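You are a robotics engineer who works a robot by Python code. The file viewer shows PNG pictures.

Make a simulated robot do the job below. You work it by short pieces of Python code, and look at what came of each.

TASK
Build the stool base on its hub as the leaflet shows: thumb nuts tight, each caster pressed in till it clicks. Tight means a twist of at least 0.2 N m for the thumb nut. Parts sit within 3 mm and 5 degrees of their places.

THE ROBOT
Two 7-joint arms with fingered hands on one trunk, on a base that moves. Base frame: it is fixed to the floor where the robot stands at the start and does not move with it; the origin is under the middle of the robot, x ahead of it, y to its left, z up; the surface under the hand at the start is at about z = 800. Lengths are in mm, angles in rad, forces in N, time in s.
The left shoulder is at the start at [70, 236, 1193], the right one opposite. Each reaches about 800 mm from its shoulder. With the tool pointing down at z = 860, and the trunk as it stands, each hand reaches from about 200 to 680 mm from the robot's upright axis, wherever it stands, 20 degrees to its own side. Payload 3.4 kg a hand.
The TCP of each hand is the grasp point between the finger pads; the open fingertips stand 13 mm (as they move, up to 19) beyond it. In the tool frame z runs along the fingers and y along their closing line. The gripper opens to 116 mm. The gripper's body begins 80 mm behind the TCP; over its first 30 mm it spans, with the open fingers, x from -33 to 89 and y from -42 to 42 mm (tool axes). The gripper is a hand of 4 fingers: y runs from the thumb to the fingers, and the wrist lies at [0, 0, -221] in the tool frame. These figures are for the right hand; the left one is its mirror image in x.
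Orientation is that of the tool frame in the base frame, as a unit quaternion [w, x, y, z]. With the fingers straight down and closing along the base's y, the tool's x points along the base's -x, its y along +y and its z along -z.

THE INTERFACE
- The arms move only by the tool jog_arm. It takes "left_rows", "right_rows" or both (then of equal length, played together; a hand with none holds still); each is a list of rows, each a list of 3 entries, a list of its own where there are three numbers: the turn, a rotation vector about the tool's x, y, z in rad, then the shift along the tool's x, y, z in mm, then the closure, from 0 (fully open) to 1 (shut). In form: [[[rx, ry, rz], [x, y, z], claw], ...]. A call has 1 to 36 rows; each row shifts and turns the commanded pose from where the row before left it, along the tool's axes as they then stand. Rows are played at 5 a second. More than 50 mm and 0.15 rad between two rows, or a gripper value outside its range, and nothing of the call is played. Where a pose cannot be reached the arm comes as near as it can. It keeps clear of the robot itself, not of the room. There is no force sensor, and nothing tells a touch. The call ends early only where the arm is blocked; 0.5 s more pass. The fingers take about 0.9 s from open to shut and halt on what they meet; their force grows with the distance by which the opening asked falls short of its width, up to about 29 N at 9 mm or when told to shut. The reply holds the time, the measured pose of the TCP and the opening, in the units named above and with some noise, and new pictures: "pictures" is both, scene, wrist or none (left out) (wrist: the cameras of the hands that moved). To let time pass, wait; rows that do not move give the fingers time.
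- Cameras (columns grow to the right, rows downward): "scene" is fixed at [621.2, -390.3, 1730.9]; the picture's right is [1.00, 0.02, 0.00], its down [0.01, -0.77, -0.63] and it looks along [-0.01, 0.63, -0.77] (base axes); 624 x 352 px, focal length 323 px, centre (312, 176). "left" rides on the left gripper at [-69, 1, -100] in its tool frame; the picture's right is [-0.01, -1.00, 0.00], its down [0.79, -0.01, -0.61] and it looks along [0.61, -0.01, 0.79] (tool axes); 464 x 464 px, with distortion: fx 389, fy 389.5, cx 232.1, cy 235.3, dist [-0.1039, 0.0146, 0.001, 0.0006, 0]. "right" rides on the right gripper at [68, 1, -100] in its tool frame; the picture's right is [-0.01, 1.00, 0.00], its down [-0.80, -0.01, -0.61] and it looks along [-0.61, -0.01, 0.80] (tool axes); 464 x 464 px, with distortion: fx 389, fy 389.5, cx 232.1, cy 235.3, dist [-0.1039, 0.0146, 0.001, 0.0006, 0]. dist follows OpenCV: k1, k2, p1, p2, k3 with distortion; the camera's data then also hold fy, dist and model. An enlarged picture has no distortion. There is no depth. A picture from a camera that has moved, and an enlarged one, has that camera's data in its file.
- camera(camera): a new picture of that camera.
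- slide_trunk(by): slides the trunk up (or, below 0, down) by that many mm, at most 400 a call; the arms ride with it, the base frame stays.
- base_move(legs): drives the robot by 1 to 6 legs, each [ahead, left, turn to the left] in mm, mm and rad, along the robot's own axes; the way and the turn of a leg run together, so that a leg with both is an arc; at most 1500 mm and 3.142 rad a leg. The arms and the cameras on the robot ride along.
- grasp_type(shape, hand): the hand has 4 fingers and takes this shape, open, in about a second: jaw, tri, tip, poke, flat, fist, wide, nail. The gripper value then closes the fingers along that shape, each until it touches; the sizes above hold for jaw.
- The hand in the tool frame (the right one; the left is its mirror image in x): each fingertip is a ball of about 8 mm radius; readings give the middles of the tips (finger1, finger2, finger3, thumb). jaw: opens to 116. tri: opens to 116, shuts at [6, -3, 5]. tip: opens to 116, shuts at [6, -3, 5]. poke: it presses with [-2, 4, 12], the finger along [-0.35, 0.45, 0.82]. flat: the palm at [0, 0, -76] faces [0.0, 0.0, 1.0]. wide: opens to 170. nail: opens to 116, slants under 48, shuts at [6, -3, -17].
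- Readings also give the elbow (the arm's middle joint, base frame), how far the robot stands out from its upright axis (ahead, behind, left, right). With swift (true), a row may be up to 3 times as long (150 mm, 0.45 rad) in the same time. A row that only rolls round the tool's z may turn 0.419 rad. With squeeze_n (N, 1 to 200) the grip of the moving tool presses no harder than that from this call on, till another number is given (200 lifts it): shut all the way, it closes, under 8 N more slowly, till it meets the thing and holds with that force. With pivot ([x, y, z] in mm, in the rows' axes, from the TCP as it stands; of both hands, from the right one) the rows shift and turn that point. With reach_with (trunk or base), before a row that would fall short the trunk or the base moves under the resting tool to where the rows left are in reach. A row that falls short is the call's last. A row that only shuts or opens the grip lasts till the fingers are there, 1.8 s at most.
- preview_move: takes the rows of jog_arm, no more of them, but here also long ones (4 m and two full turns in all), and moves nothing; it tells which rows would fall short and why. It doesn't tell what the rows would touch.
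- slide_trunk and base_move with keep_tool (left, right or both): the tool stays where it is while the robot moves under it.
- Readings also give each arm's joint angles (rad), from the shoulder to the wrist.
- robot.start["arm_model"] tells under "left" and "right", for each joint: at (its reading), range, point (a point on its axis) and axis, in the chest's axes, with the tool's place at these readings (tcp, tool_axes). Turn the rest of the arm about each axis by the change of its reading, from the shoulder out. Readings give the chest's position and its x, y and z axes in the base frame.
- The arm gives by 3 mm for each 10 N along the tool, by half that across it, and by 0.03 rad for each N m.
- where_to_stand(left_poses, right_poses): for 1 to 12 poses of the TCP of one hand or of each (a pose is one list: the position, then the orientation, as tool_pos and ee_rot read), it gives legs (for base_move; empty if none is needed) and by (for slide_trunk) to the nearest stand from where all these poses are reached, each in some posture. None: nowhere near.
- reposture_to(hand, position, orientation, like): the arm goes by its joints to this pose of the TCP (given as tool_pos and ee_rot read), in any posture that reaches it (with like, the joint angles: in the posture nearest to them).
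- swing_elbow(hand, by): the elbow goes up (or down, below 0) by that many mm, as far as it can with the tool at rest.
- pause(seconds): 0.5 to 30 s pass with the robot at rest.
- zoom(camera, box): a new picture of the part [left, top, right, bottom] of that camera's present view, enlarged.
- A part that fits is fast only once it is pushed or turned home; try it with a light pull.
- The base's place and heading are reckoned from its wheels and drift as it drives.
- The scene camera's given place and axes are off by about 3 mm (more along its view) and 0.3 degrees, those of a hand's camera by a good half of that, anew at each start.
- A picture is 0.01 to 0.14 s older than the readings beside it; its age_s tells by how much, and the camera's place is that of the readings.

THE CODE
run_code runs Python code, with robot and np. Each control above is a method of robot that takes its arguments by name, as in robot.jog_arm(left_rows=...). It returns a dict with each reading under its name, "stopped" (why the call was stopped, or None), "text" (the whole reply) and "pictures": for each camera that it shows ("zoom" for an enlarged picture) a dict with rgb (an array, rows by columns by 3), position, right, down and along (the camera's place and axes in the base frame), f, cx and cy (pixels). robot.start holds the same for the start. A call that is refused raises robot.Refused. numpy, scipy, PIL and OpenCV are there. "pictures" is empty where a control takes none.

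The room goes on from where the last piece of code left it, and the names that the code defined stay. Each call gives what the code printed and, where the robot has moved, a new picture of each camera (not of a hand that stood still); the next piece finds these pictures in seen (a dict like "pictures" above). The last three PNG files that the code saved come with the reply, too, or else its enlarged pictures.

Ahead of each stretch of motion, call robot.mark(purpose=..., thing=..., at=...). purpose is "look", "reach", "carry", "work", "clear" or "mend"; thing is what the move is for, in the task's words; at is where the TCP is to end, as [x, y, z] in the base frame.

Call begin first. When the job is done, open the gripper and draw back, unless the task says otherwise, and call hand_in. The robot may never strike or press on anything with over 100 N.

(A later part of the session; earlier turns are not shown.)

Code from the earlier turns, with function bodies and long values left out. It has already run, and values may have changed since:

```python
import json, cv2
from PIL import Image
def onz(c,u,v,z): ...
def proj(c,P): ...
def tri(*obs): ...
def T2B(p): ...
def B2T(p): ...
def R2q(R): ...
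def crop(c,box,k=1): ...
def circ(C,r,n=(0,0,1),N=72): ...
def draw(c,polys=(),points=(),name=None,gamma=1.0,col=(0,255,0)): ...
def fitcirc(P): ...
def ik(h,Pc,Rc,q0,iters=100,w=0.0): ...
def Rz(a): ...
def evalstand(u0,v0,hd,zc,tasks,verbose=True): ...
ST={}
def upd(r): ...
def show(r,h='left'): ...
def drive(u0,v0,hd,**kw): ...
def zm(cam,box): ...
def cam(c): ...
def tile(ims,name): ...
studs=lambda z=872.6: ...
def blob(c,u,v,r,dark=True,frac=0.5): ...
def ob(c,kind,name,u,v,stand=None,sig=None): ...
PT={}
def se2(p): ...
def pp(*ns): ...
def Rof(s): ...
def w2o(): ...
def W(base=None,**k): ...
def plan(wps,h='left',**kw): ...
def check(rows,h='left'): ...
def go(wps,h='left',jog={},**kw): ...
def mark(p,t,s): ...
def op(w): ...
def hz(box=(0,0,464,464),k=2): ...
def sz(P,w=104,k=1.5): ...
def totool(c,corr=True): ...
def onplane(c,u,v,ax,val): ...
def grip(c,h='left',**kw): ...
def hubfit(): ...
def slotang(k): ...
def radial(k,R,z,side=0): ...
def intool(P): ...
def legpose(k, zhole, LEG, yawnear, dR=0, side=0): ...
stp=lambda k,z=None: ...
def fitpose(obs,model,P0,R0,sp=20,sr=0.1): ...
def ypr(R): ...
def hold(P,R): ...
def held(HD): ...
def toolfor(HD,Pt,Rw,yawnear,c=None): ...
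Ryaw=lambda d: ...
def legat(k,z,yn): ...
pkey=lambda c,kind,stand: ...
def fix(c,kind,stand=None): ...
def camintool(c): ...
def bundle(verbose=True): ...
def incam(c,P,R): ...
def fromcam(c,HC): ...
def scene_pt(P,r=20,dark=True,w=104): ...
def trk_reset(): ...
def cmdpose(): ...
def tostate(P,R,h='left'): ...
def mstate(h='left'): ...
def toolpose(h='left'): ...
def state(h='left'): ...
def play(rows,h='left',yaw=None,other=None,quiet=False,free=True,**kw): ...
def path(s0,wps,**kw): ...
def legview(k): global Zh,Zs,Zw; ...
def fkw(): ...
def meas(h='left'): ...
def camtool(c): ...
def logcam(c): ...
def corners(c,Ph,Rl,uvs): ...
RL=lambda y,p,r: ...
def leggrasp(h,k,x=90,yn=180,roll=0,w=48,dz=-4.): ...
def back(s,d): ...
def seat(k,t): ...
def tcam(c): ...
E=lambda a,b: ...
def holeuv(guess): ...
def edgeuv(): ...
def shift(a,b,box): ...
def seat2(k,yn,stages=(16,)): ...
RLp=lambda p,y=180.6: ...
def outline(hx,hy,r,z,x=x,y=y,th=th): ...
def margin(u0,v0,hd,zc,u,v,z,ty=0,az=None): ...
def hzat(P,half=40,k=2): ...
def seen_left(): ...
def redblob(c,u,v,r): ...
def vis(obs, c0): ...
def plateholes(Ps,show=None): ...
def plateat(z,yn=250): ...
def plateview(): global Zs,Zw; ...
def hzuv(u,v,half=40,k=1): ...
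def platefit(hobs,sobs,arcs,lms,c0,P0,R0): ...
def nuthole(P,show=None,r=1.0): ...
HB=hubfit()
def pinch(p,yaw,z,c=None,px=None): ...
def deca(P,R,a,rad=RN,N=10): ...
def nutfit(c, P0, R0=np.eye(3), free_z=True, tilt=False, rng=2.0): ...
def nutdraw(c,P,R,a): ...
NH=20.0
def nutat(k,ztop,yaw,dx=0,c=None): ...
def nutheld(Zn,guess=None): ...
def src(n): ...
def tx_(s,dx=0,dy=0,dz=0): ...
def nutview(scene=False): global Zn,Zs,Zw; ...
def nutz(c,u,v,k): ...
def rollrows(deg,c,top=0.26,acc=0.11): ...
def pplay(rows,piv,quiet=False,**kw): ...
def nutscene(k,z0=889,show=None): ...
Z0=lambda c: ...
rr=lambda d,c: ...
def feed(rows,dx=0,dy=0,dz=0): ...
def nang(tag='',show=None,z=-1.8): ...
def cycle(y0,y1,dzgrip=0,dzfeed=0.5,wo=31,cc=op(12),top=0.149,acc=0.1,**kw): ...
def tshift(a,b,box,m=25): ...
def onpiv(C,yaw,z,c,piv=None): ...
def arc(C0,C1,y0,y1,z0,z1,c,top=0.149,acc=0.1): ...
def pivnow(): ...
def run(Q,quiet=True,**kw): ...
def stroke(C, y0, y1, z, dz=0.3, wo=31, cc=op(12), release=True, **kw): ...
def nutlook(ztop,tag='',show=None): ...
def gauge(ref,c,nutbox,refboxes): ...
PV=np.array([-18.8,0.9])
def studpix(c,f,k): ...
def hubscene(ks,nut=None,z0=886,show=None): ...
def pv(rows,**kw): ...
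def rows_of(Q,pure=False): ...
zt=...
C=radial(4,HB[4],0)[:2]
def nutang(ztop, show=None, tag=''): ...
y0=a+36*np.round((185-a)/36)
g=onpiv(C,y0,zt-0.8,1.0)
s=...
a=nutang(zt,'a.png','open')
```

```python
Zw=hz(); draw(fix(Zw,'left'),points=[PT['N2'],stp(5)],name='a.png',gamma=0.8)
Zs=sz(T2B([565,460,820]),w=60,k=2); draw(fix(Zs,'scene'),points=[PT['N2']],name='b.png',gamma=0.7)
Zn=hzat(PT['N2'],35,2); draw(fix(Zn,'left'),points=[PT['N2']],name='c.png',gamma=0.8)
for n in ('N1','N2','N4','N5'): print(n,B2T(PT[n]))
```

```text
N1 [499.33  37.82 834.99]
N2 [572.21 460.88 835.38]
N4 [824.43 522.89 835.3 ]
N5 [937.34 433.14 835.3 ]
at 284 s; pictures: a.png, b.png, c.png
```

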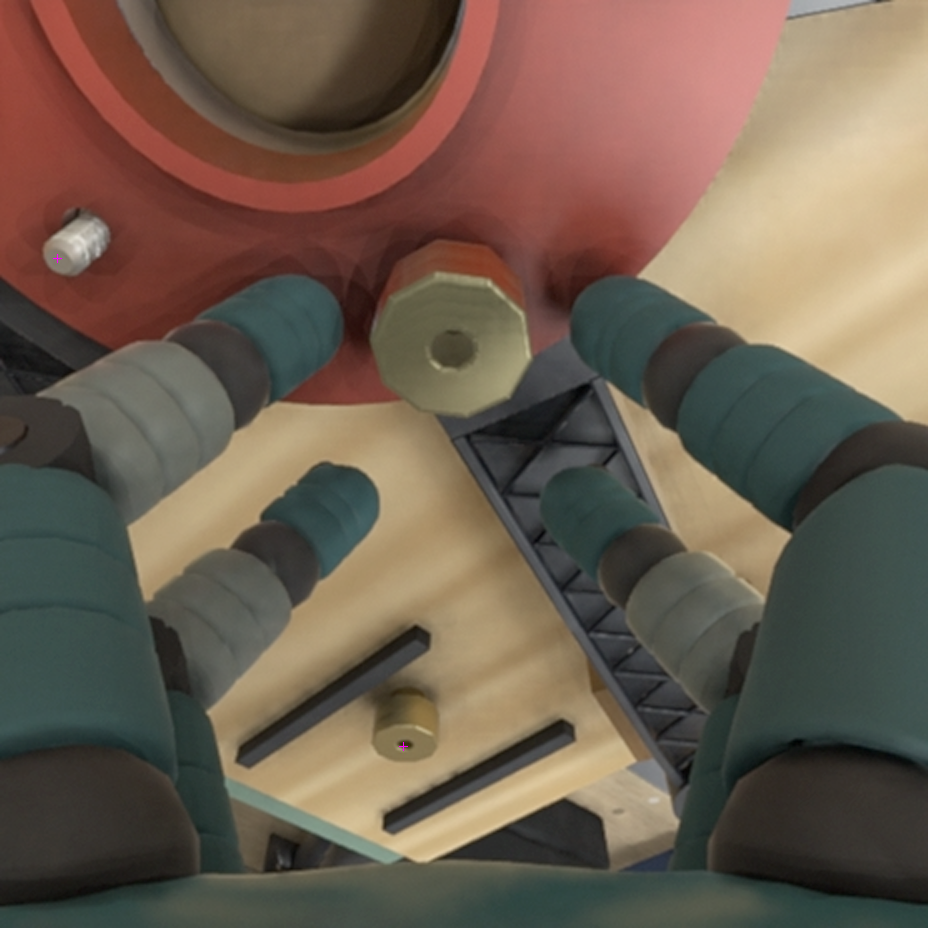

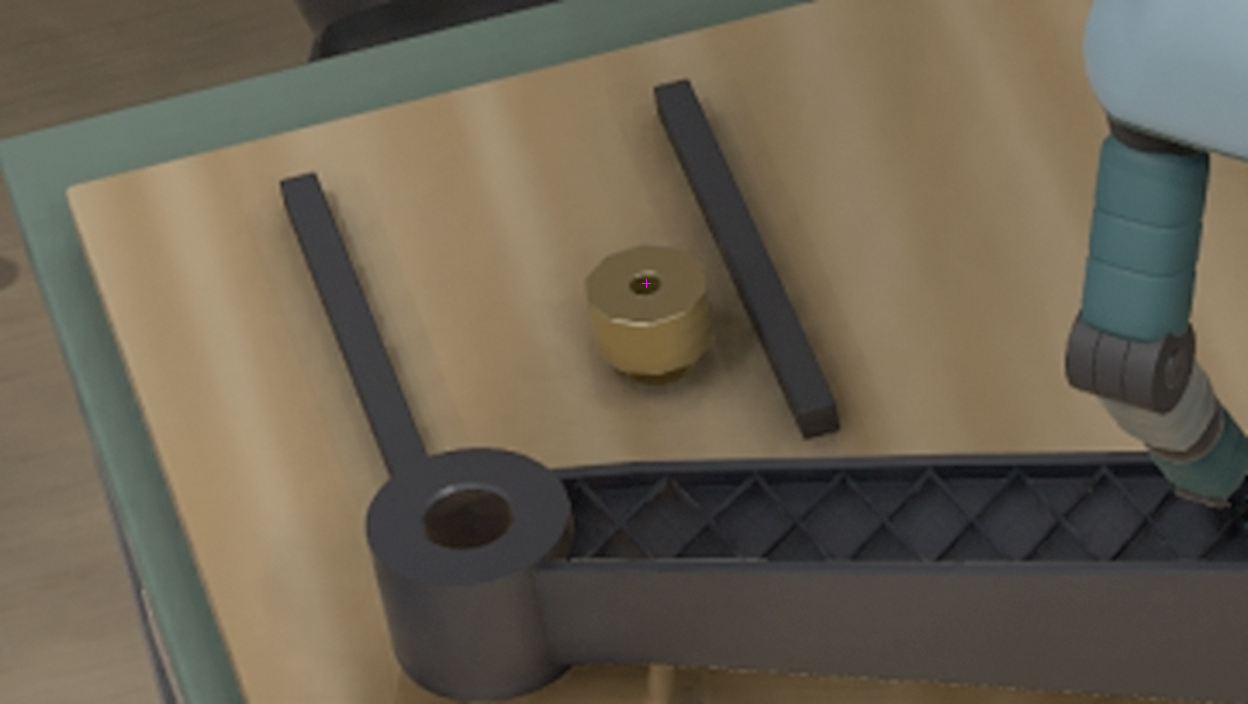

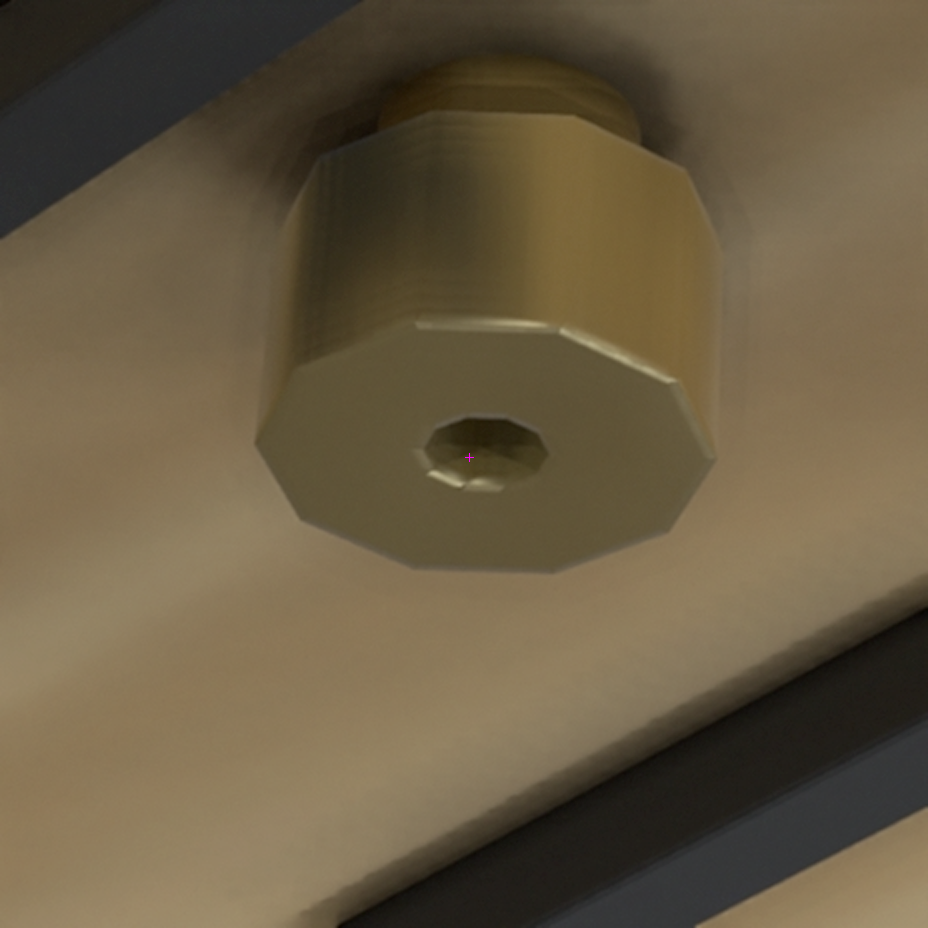

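```python
fs=fix(Zs,'scene'); fw=fix(Zw,'left')
print(vis([(Zw,stp(5),61,256),(Zn,PT['N2'],485,452)],Zw)); fw=fix(Zw,'left')
for nm,a,b in [('bar1 near',(817,409),(423,643)),('bar1 far',(672,86),(244,762)),('bar2 far',(299,179),(391,827))]:
    P=tri((fs,*a),(fw,*b)); print(nm,B2T(P[0]),P[1:])
print('bar2 near',B2T(onz(fw,568,737,821.5)))
for uv in [(655,89),(690,82),(801,411),(835,406),(281,182),(316,175)]: print(B2T(onz(fs,*uv,821.5)))
P,R,a=nutfit(fix(Zn,'left'),PT['N2']); print(B2T(P),a)
print(ST['left_joint angles'])
```

```text
vis corr [-0.62  0.29  0.12] [-0.14 -0.68  0.23] resid [0.1 0.2]
[678.85 325.13 885.06 134.81   0.08   0.15   0.72]
bar1 near [596.25 426.68 821.69] (np.float64(0.1266882259944255),)
bar1 far [596.05 535.61 821.45] (np.float64(0.35235204616819604),)
bar2 far [515.97 534.36 821.51] (np.float64(1.0544171165774199),)
bar2 near [515.79 427.62 821.5 ]
[592.58 536.49 821.5 ]
[600.03 535.94 821.5 ]
[593.14 427.71 821.5 ]
[599.9  426.58 821.5 ]
[512.51 536.5  821.5 ]
[519.79 535.96 821.5 ]
[570.24 463.12 833.5 ] 5.85758242712771
[0.764, 2.316, -1.574, 2.042, -1.295, 0.801, -1.881]
at 284 s; pictures: none, as the robot has not moved
```

```python
N=B2T(PT['N2'])[:2]
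g=onpiv(N,186,835.6,op(33),piv=[-18.8,0.6])
mark('reach','thumb nut',g)
s=state()
go([W(s,dz=24),W(g,z=897),g],vmax=30,blend=18,acc=10,jog=dict(squeeze_n=200))
def nutsee(ztop,show='a.png',px=None,rng=3.4):
    px=PV[0] if px is None else px
    c=hzuv(230,150 if px<0 else 255,60,1); f=fix(c,'left'); Pt,Rt=camtool(c)
    P0=Pt+Rt@np.array([px,0.8,0]); P0[2]=ztop
    P,R,a=nutfit(f,P0,free_z=True,rng=rng)
    # keep the ray through the fitted middle, at the known height
    Pz=onz(f,*proj(f,P),ztop); s=tostate(Pt,Rt); it=Rt.T@(Pz-Pt)
    if show: Image.fromarray(nutdraw(f,P,R,a)).save(show)
    print(f't {ST["t"]} angle {a:.1f} inhand {(a-s[3]+18)%36-18:.1f} intool',it.round(1),'free',(Rt.T@(P-Pt)).round(1)); return a,it
nutsee(835.4)
```

```text
t 287.0 rows 11 cmd [553.48 458.3  835.36 185.98  -0.01  -0.  ] meas-cmd [ 0.17 -0.62 -1.16 -0.12 -0.1  -0.03] grip 32.7 
   q [ 0.56  2.38 -2.09  1.99 -0.62  0.3  -1.95] elbowT [ 459.  389. 1339.] chest 1191.7
t 287.0 angle 6.1 inhand 0.2 intool [-19.8   0.2  -1.7] free [-18.8   0.2   0.2]
at 287 s; pictures: scene, left, a.png
```

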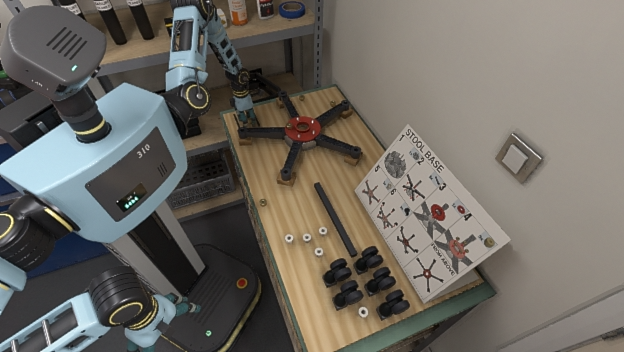

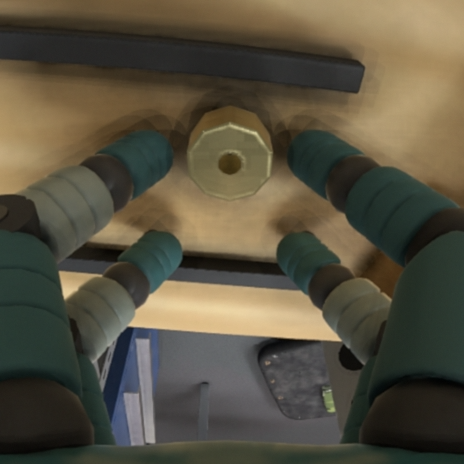

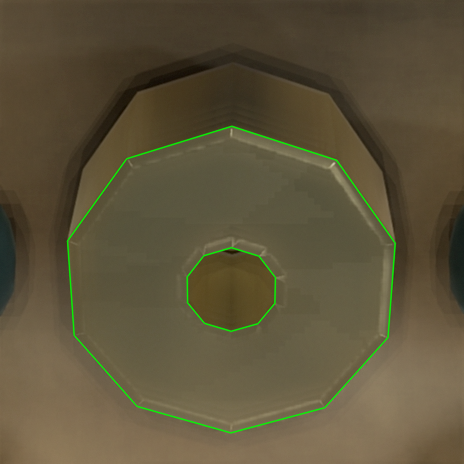

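```python
play([Z0(op(12))]*2); print(ST['left_fingertips'])
K=3; HD=(np.array([-19.3,1.3,-0.8]),np.diag([1.,-1,-1]))
Y0=slotang(K)%360+46
s1=nutat(K,HB[2]+NH+4.5,Y0)
mark('carry','thumb nut',W(s1,dz=-12))
s=state()
go([W(s,dz=14)],vmax=9,acc=5,quiet=True) if 0 else go([W(s,dz=14)],vmax=9,acc=5)
print(ST['left_fingertips']); a,it=nutsee(state()[2]+0.3)
```

```text
t 288.6 rows 2 cmd [553.48 458.3  835.36 185.98  -0.01  -0.  ] meas-cmd [ 0.35 -0.7  -1.36 -0.12 -0.1  -0.03] grip 19.5 
   q [ 0.56  2.38 -2.09  1.99 -0.62  0.3  -1.95] elbowT [ 459.  389. 1339.] chest 1191.7
[[-20.1, 17.2, 4.1], [19.3, 4.7, 0.6], [19.1, -4.9, 0.9], [-19.6, -16.8, 3.1]]
t 289.6 rows 3 cmd [553.5  458.42 849.28 185.96  -0.02   0.  ] meas-cmd [ 1.03  1.06 -0.38 -0.1  -0.09 -0.03] grip 19.5 
   q [ 0.55  2.42 -2.06  2.01 -0.62  0.34 -1.96] elbowT [ 456.  385. 1349.] chest 1191.7
[[-20.1, 17.2, 4.1], [19.3, 4.7, 0.6], [19.1, -4.9, 0.9], [-19.6, -16.8, 3.1]]
t 289.6 angle 34.2 inhand -7.8 intool [-20.    1.   -2.8] free [-19.1   1.   -1.1]
at 290 s; pictures: scene, left, a.png
```

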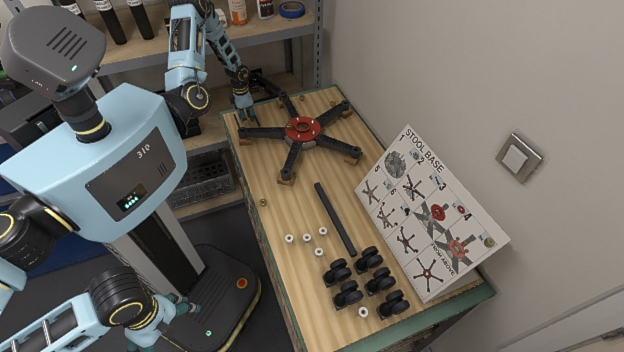

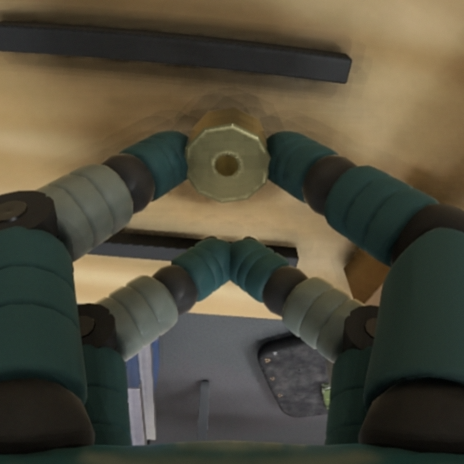

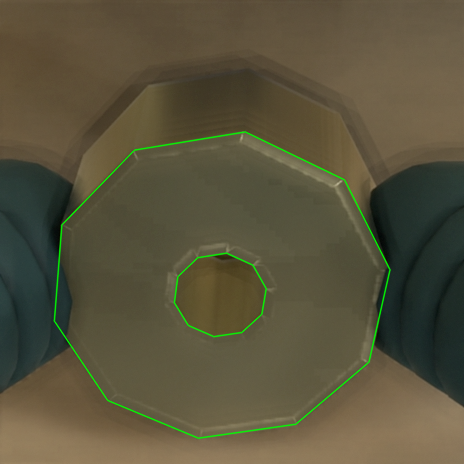

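```python
HD=(np.array([-19.3,1.0,-1.3]),np.diag([1.,-1,-1]))
s1=nutat(K,HB[2]+NH+4.5,Y0); s=state()
go([W(s,z=912,dyaw=12,du=8,dv=-8),W(s1,z=915,dyaw=-6),s1],vmax=30,blend=25,acc=9)
nutview(True)
```

```text
t 293.1 rows 15 cmd [715.38 235.4  900.22 279.41   0.    -0.02] meas-cmd [-0.02  0.12  0.38  0.01  0.15  0.07] grip 19.4 
   q [-0.33  2.52 -0.93  2.04 -0.17  0.42  0.12] elbowT [ 564.  224. 1383.] chest 1194.8
at 293 s; pictures: scene, left, a.png, b.png, c.png
```

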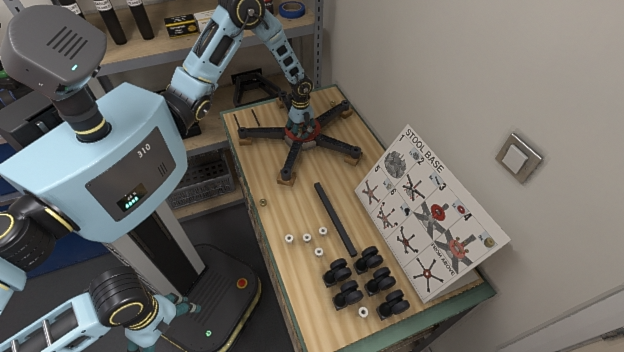

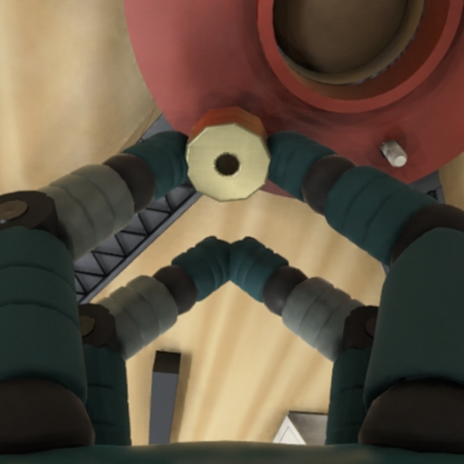

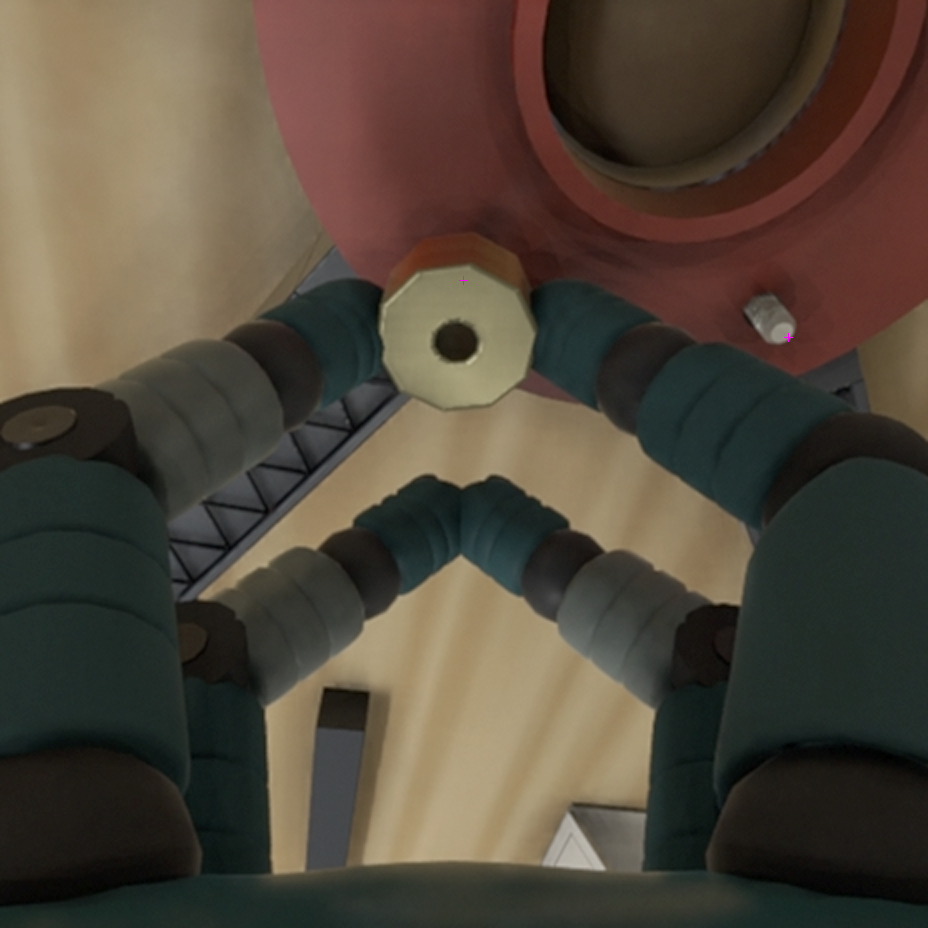

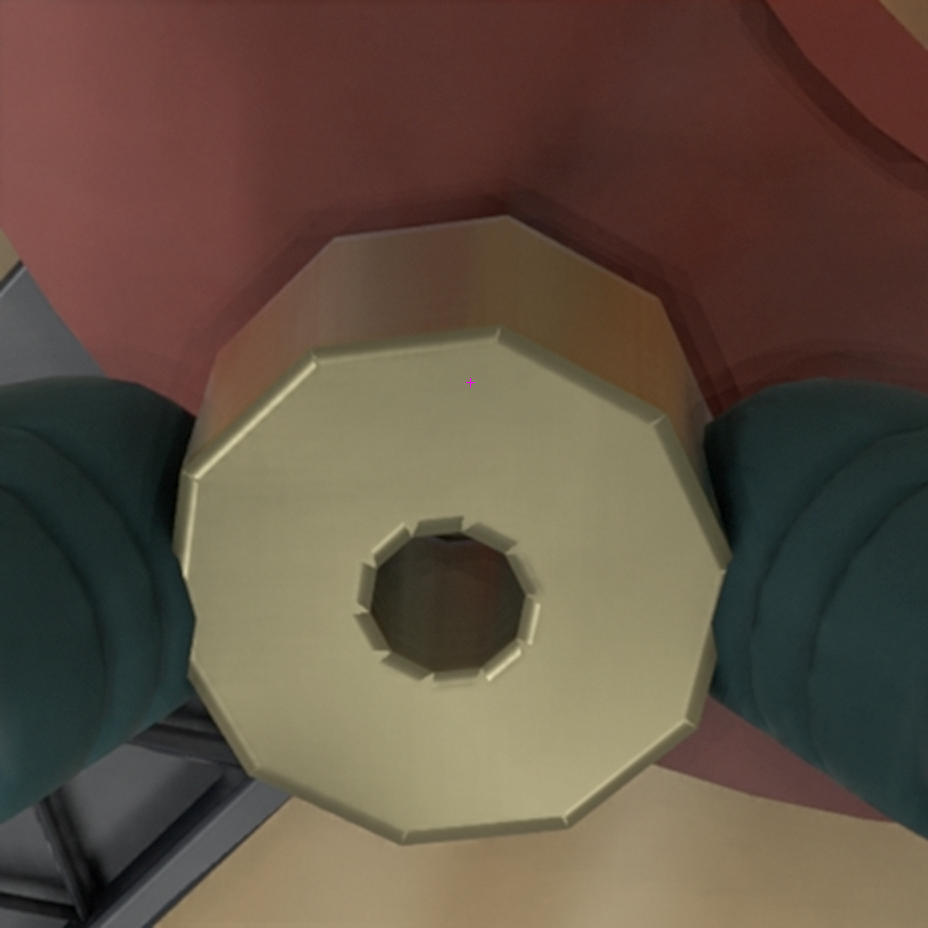

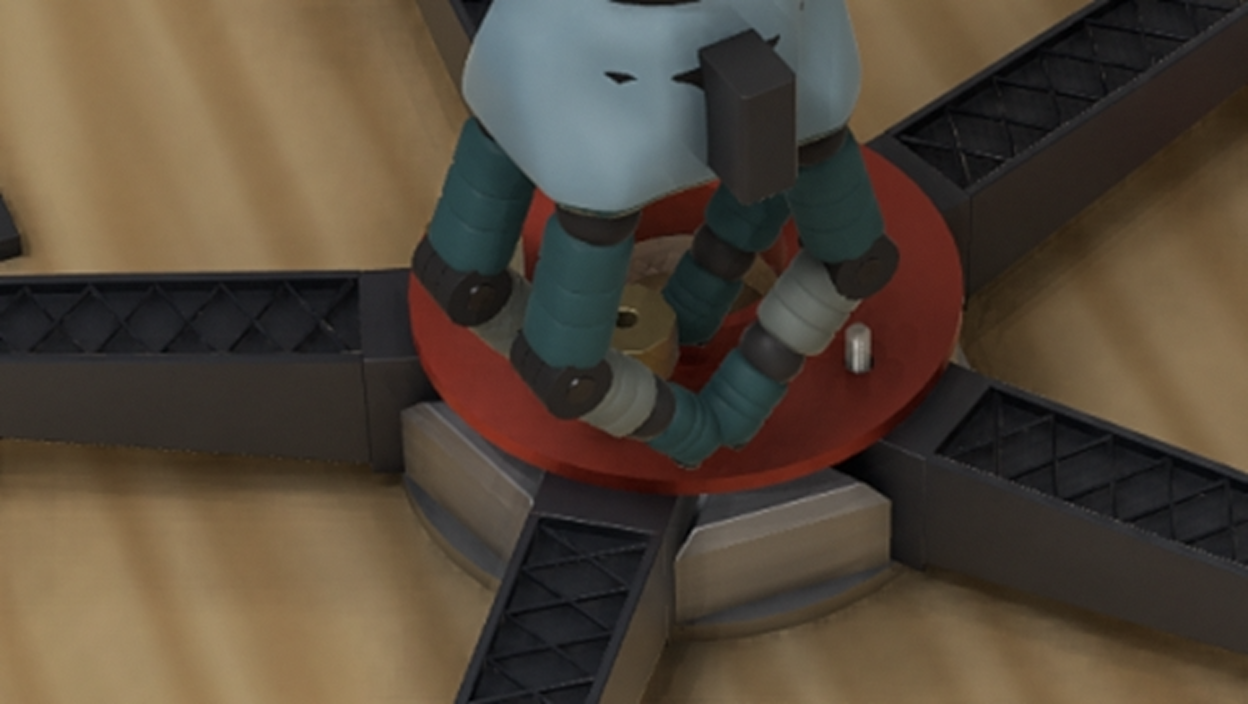

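```python
print(vis([(Zw,stp(2),783,331)],Zw))
f=fix(Zn,'left'); Pt,Rt=camtool(Zn)
P,R,a=nutfit(f,Pt+Rt@HD[0]); it=Rt.T@(P-Pt); print(it,'hand cam err',B2T(P-stp(K)))
P2=onz(f,*proj(f,P),(Pt+Rt@HD[0])[2]); print('at nominal z',Rt.T@(P2-Pt),B2T(P2-stp(K)))
Q=tri((f,*proj(f,P)),(fix(Zs,'scene'),627,319)); print('triangulated',B2T(Q[0]-stp(K)),Q[1],Rt.T@(Q[0]-Pt))
```

```text
vis corr [ 0.72  1.1  -0.11] [-0.53  0.39  0.31] resid [0.2]
[715.41 233.59 898.93 279.4    0.14  -0.02   0.9 ]
[-17.23   0.89   3.1 ] hand cam err [ 0.44 -3.86 18.78]
at nominal z [-19.47   0.84  -1.3 ] [ 0.1  -1.65 23.18]
triangulated [ 0.26 -1.02 24.55] 0.26461285772796245 [-20.06   0.58  -2.67]
at 293 s; pictures: none, as the robot has not moved
```

```python
go([W(du=-0.2,dv=1.3,dz=-1.5),W(du=-0.2,dv=1.3,dz=-8)],vmax=3,blend=1,acc=3,jog=dict(free=False))
nutview(True); print(ST['left_fingertips'])
```

```text
t 294.1 rows 3 cmd [715.17 236.68 892.22 279.41   0.    -0.02] meas-cmd [-0.95 -0.02 -0.82  0.01  0.21  0.17] grip 18.7 
   q [-0.34  2.5  -0.93  2.03 -0.17  0.4   0.12] elbowT [ 568.  227. 1382.] chest 1194.8
[[-20.1, 17.2, 4.1], [19.3, 4.7, 0.6], [19.1, -4.9, 0.9], [-18.3, -17.2, 2.3]]
at 294 s; pictures: scene, left, a.png, b.png, c.png
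```

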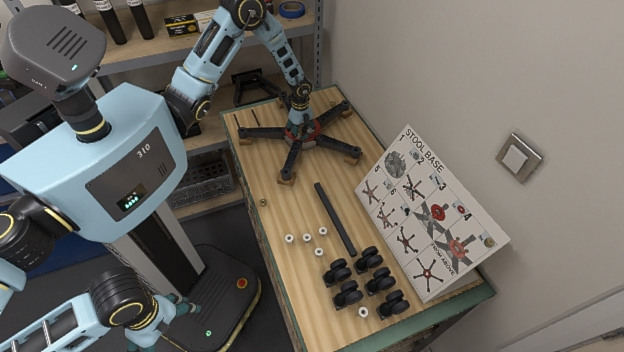

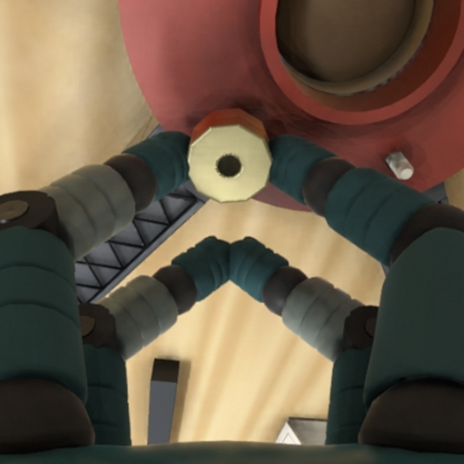

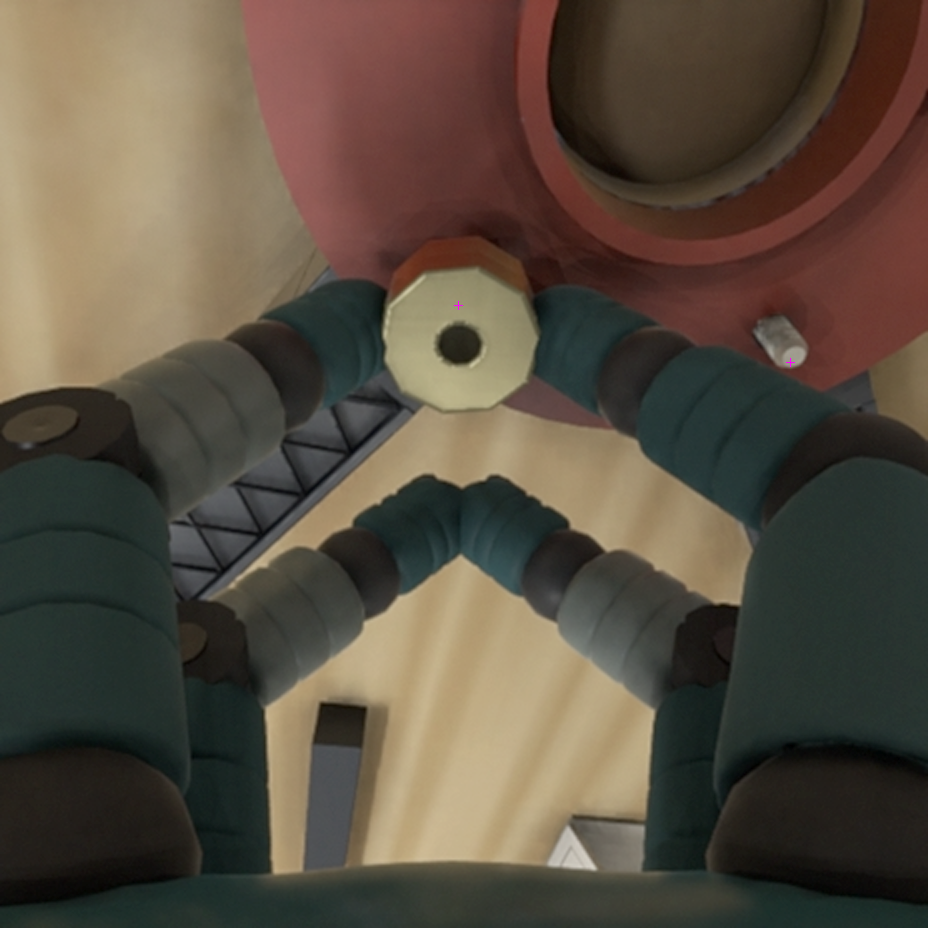

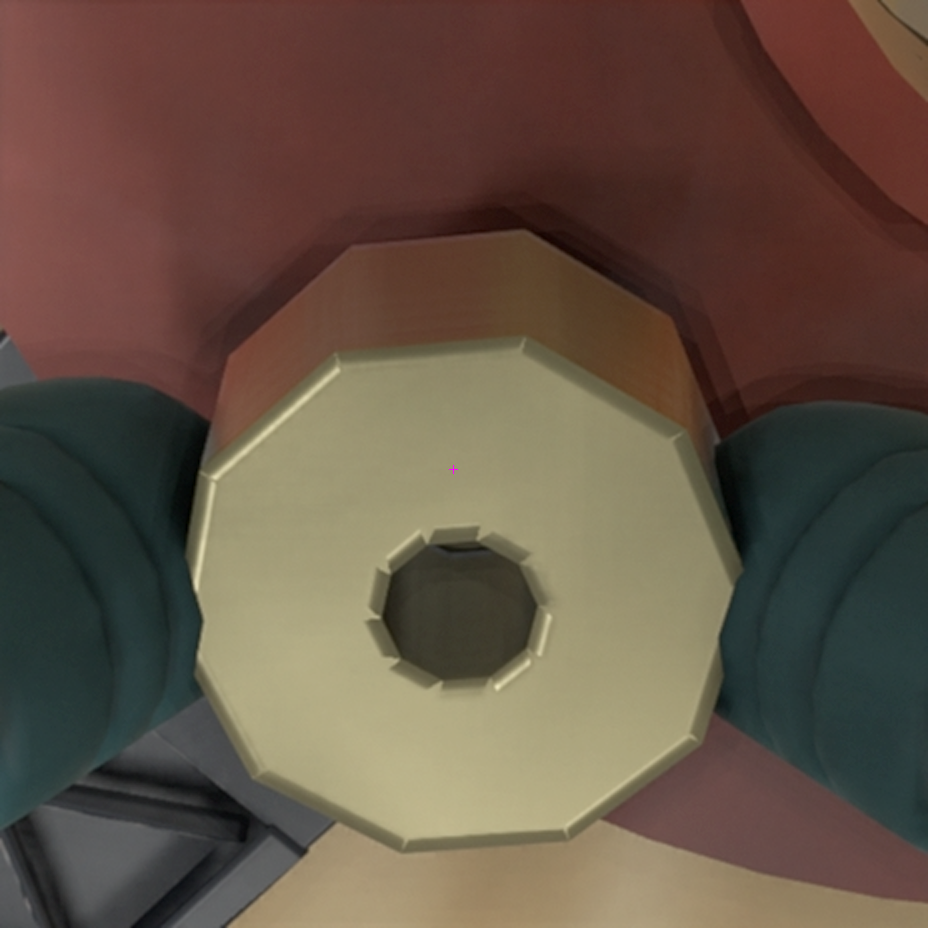

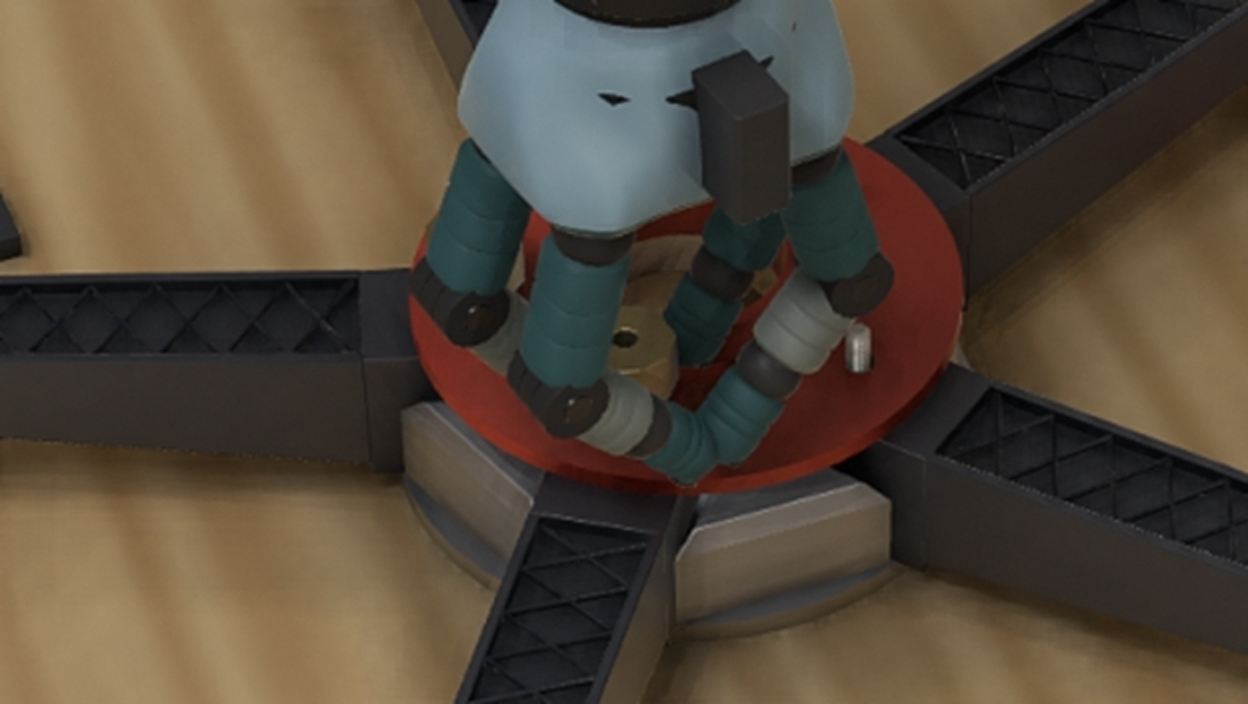

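```python
print(vis([(Zw,stp(2),794,355)],Zw))
f=fix(Zn,'left'); Pt,Rt=camtool(Zn)
print(nutz(fix(Zs,'scene'),626,338,3))
Q=tri((f,459,612),(fix(Zs,'scene'),626,338)); print('triangulated',B2T(Q[0]-stp(K)),Q[1],Rt.T@(Q[0]-Pt))
Pc,Rc=toolpose(); print('stud in cmd tool',Rc.T@(stp(3)-Pc),'in vis tool',Rt.T@(stp(3)-Pt))
```

```text
vis corr [-0.49  1.11  0.39] [-0.56 -0.34  0.2 ] resid [0.2]
[714.59 235.42 893.16 279.42   0.24  -0.     0.9 ]
(np.float64(894.7004682399505), np.float64(0.4035539451600499))
triangulated [ 0.11 -0.14 17.65] 0.25813670129338057 [-19.02   0.07  -1.55]
stud in cmd tool [-18.01   0.95  15.17] in vis tool [-19.17   0.24  16.1 ]
at 294 s; pictures: none, as the robot has not moved
```

```python
C=pivnow()+B2T(Rof(state())@np.array([0.2,-1.2,0]))[:2]; print(C,radial(3,HB[4],0))
s=state(); sl=slotang(K)%360
mark('work','thumb nut',onpiv(C,sl-55,886,0))
Q=[onpiv(C,s[3],s[2]-2,s[6]),onpiv(C,s[3],s[2]-4,s[6])]+arc(C,C,s[3],sl-52,s[2]-4,s[2]-5.2,s[6])
run(Q,squeeze_n=8,quiet=False); print(ST['left_fingertips'])
nutview(True)
```

```text
[712.42 255.08] [711.29 254.3    0.  ]
t 297.7 rows 15 cmd [693.61 253.75 887.03 181.43  -0.02   0.  ] meas-cmd [-0.26  0.51  1.07  0.18  0.22  0.16] grip 17.1 
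   q [ 0.04  2.34 -1.09  2.09 -0.88  0.5  -1.07] elbowT [ 541.  307. 1367.] chest 1194.7
[[-19.0, 16.8, 4.8], [19.5, 6.5, 2.1], [19.7, -6.7, 0.5], [-17.9, -16.9, 3.8]]
at 298 s; pictures: scene, left, a.png, b.png, c.png
```

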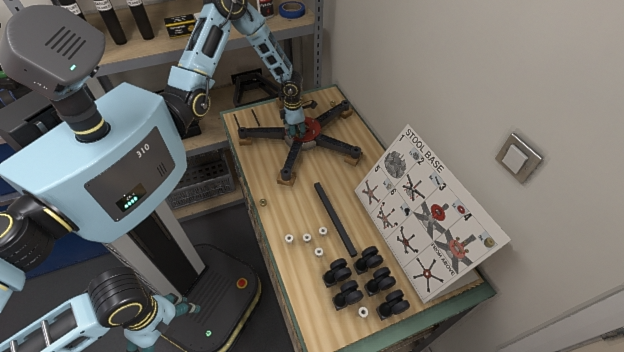

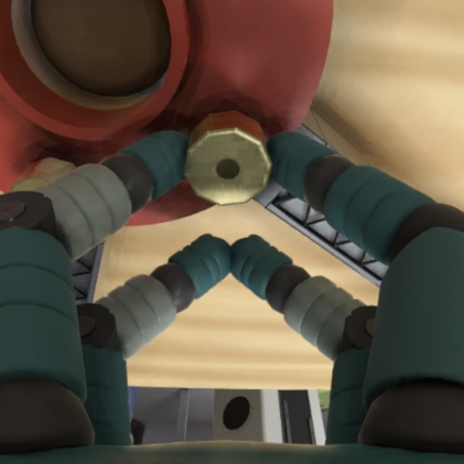

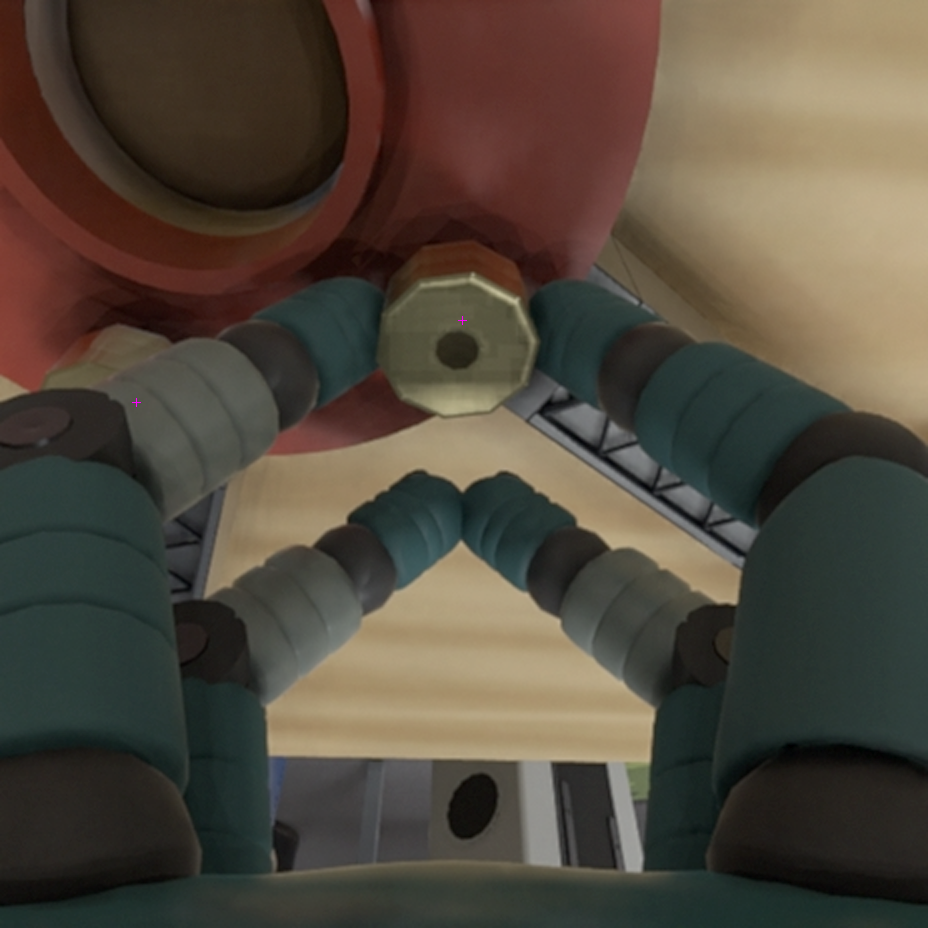

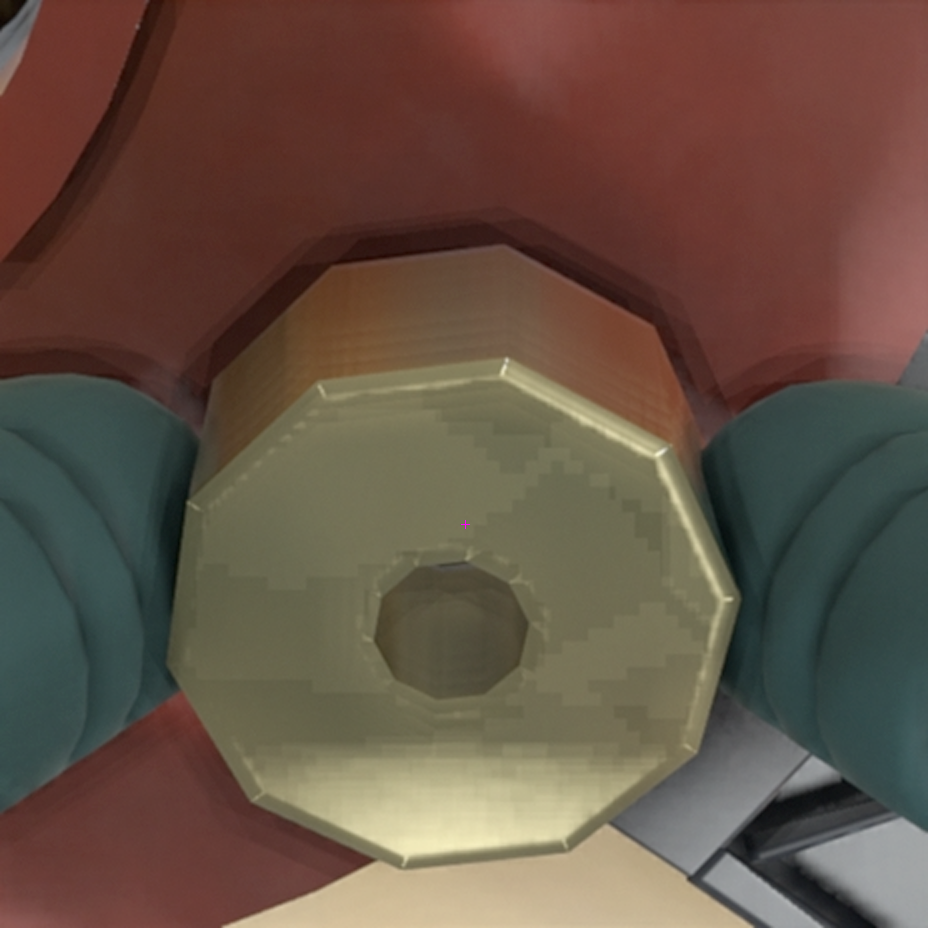

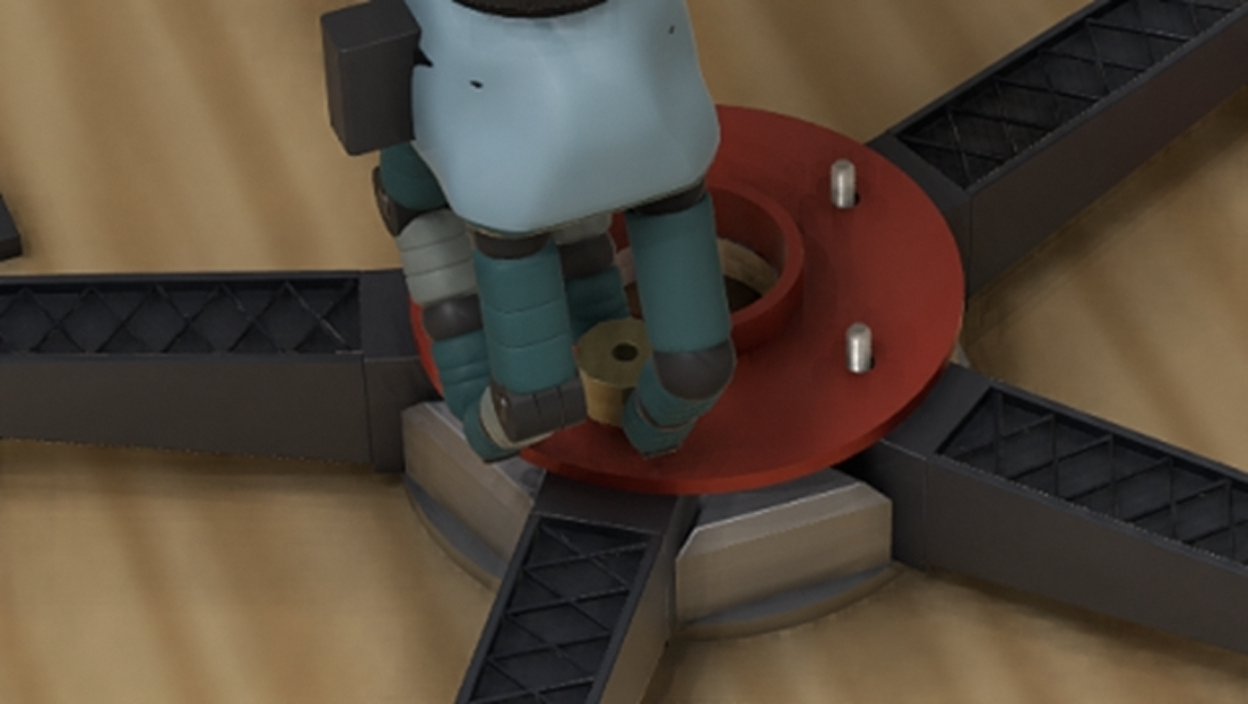

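```python
def nutheight(k,z0,show='b.png'):
    c=sz(stp(k,880),w=40,k=2); f=fix(c,'scene'); u,v=blob(c,*proj(f,stp(k,z0)),38,frac=0.5)
    if show:
        im=draw(f,gamma=0.7); cv2.drawMarker(im,(int(u),int(v)),(0,255,0),cv2.MARKER_CROSS,15,1); Image.fromarray(im).save(show)
    return np.round(nutz(f,u,v,k),2)
def half(zt): return 58 if zt>888 else 54 if zt>887 else 50
def recentre(it,g=0.5):
    global C
    e=np.clip(it[:2]-PV,-2.5,2.5); C=C+g*B2T(Rof(state())@np.r_[e,0])[:2]
def rundown(n,mid,zstop=886.2):
    global zt,ANG
    for i in range(n):
        if zt<=zstop: break
        h=half(zt); stroke(C,mid+h,mid-h,zt+1.0,dz=0.4,squeeze_n=8)
        z=nutheight(K,zt); ANG,it=nutsee(z[0]); recentre(it); print('    z',z,'C',C.round(1))
        if z[1]>1.0 or not -0.25<zt-z[0]<0.8: print('odd'); break
        zt=z[0]
print('held',nutheight(K,890)); grip(op(31),quiet=True)
z=nutheight(K,889.5); zt=z[0]; print(z); ANG,it=nutsee(zt); recentre(it,0.8); print(C)
rundown(4,sl)
```

```text
held [889.91   0.18]
[889.96   0.17]
t 299.0 angle 25.9 inhand -11.5 intool [-16.9   2.   -2.5] free [-15.3   2.1   0.7]
[710.92 255.93]
t 307.3 angle 20.2 inhand -11.1 intool [-18.9   0.6   1.4] free [-18.8   0.6   1.4]
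    z [888.31   1.26] C [710.9 255.8]
odd
at 307 s; pictures: scene, left, b.png, a.png
```

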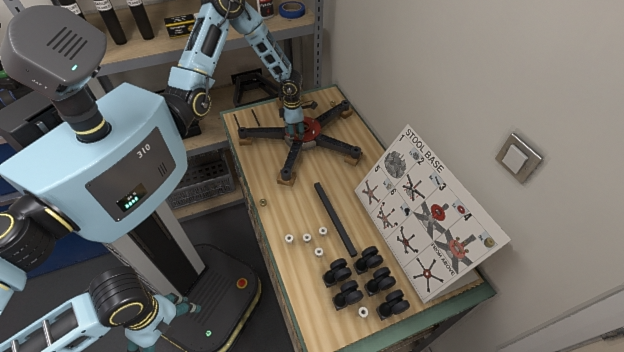

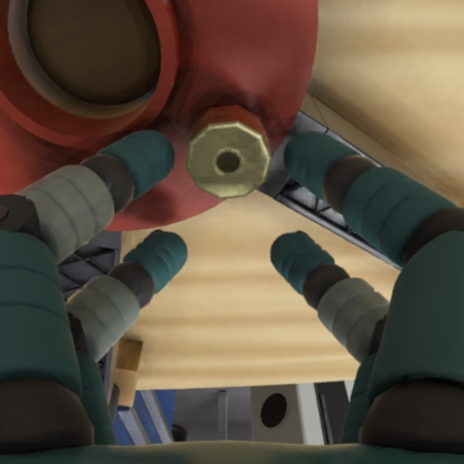

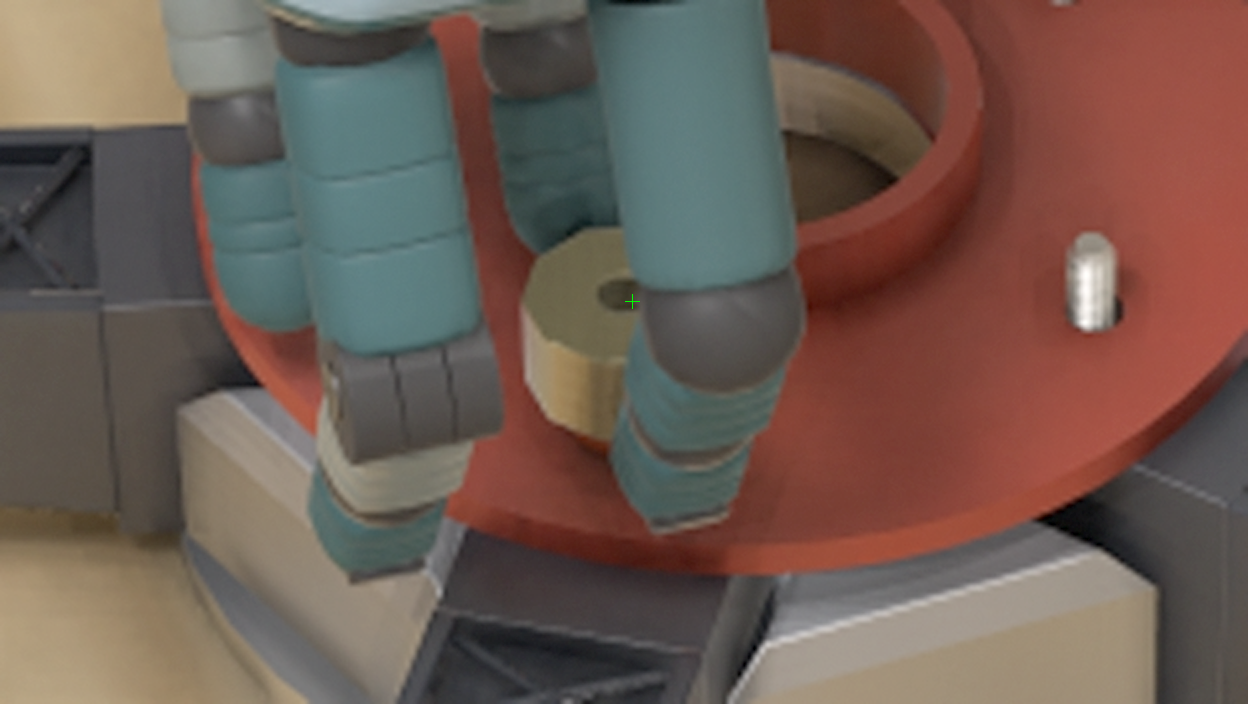

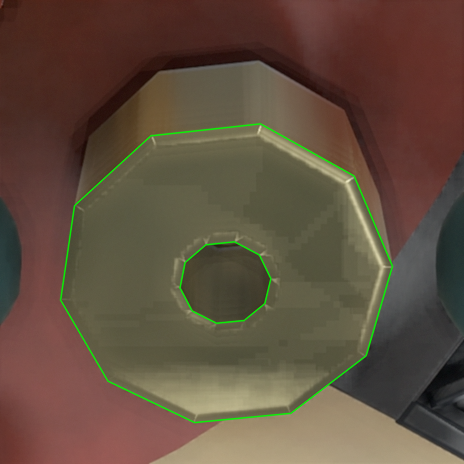

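```python
def nutheight(k,z0,show='b.png'):
    c=sz(stp(k,880),w=40,k=2); f=fix(c,'scene'); u0,v0=proj(f,stp(k,z0)); s=f['f']/np.linalg.norm(stp(k)-f['position'])
    im=cv2.GaussianBlur(c['rgb'].astype(np.float32),(0,0),1.0); g=np.log(im[...,1]+5); out=[]
    for dx in (-12,-8,-4,0,4,8,12):
        x=int(round(u0+dx)); t=int(v0)-34; p=g[t:t+69,x-1:x+2].mean(1); col=im[t:t+69,x]
        brass=(col[:,0]>col[:,2]*1.1)&(col[:,0]>col[:,1]*0.9)&(col[:,0]<col[:,1]*1.45)
        if brass[:8].mean()<0.9 or brass[-8:].mean()<0.9: continue
        d=np.gradient(p); i0=4+np.argmin(d[4:34]); i1=35+np.argmax(d[35:65]); sub=lambda i:i+0.5*(d[i-1]-d[i+1])/(d[i-1]-2*d[i]+d[i+1]+1e-9)
        if 20<i1-i0<40 and -d[i0]>0.02 and d[i1]>0.02: out.append(t+(sub(i0)+sub(i1))/2)
    if not out: z=np.array([z0,9]); v=v0
    else: v=np.median(out); z=np.array([nutz(f,u0,v,k)[0],np.std(out)/6.2]).round(2)
    if show:
        im=draw(f,gamma=0.7); cv2.drawMarker(im,(int(u0),int(v)),(0,255,0),cv2.MARKER_CROSS,15,1); Image.fromarray(im).save(show)
    return z
z=nutheight(K,889.3); print(z); zt=z[0]
assert z[1]<1
rundown(5,sl)
```

```text
[889.5    0.02]
t 316.1 angle 15.4 inhand -16.1 intool [-18.6   0.7   1.3] free [-18.8   0.7   0.9]
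    z [889.15   0.05] C [710.8 255.7]
t 324.5 angle 11.5 inhand 16.2 intool [-18.6   1.1   0.3] free [-18.    1.1   1.5]
    z [888.99   0.15] C [710.7 255.8]
t 333.3 angle 9.9 inhand 14.5 intool [-18.3   0.3   1.1] free [-18.2   0.3   1.2]
    z [888.6    0.04] C [710.4 255.5]
t 341.6 angle 8.0 inhand 12.7 intool [-19.5   1.5  -0.4] free [-18.9   1.5   0.6]
    z [888.29   0.05] C [710.8 255.8]
t 350.0 angle 7.3 inhand 12.1 intool [-19.2   1.    0. ] free [-18.5   1.1   1.5]
    z [888.13   0.14] C [711.  255.8]
at 350 s; pictures: scene, b.png, a.png
```

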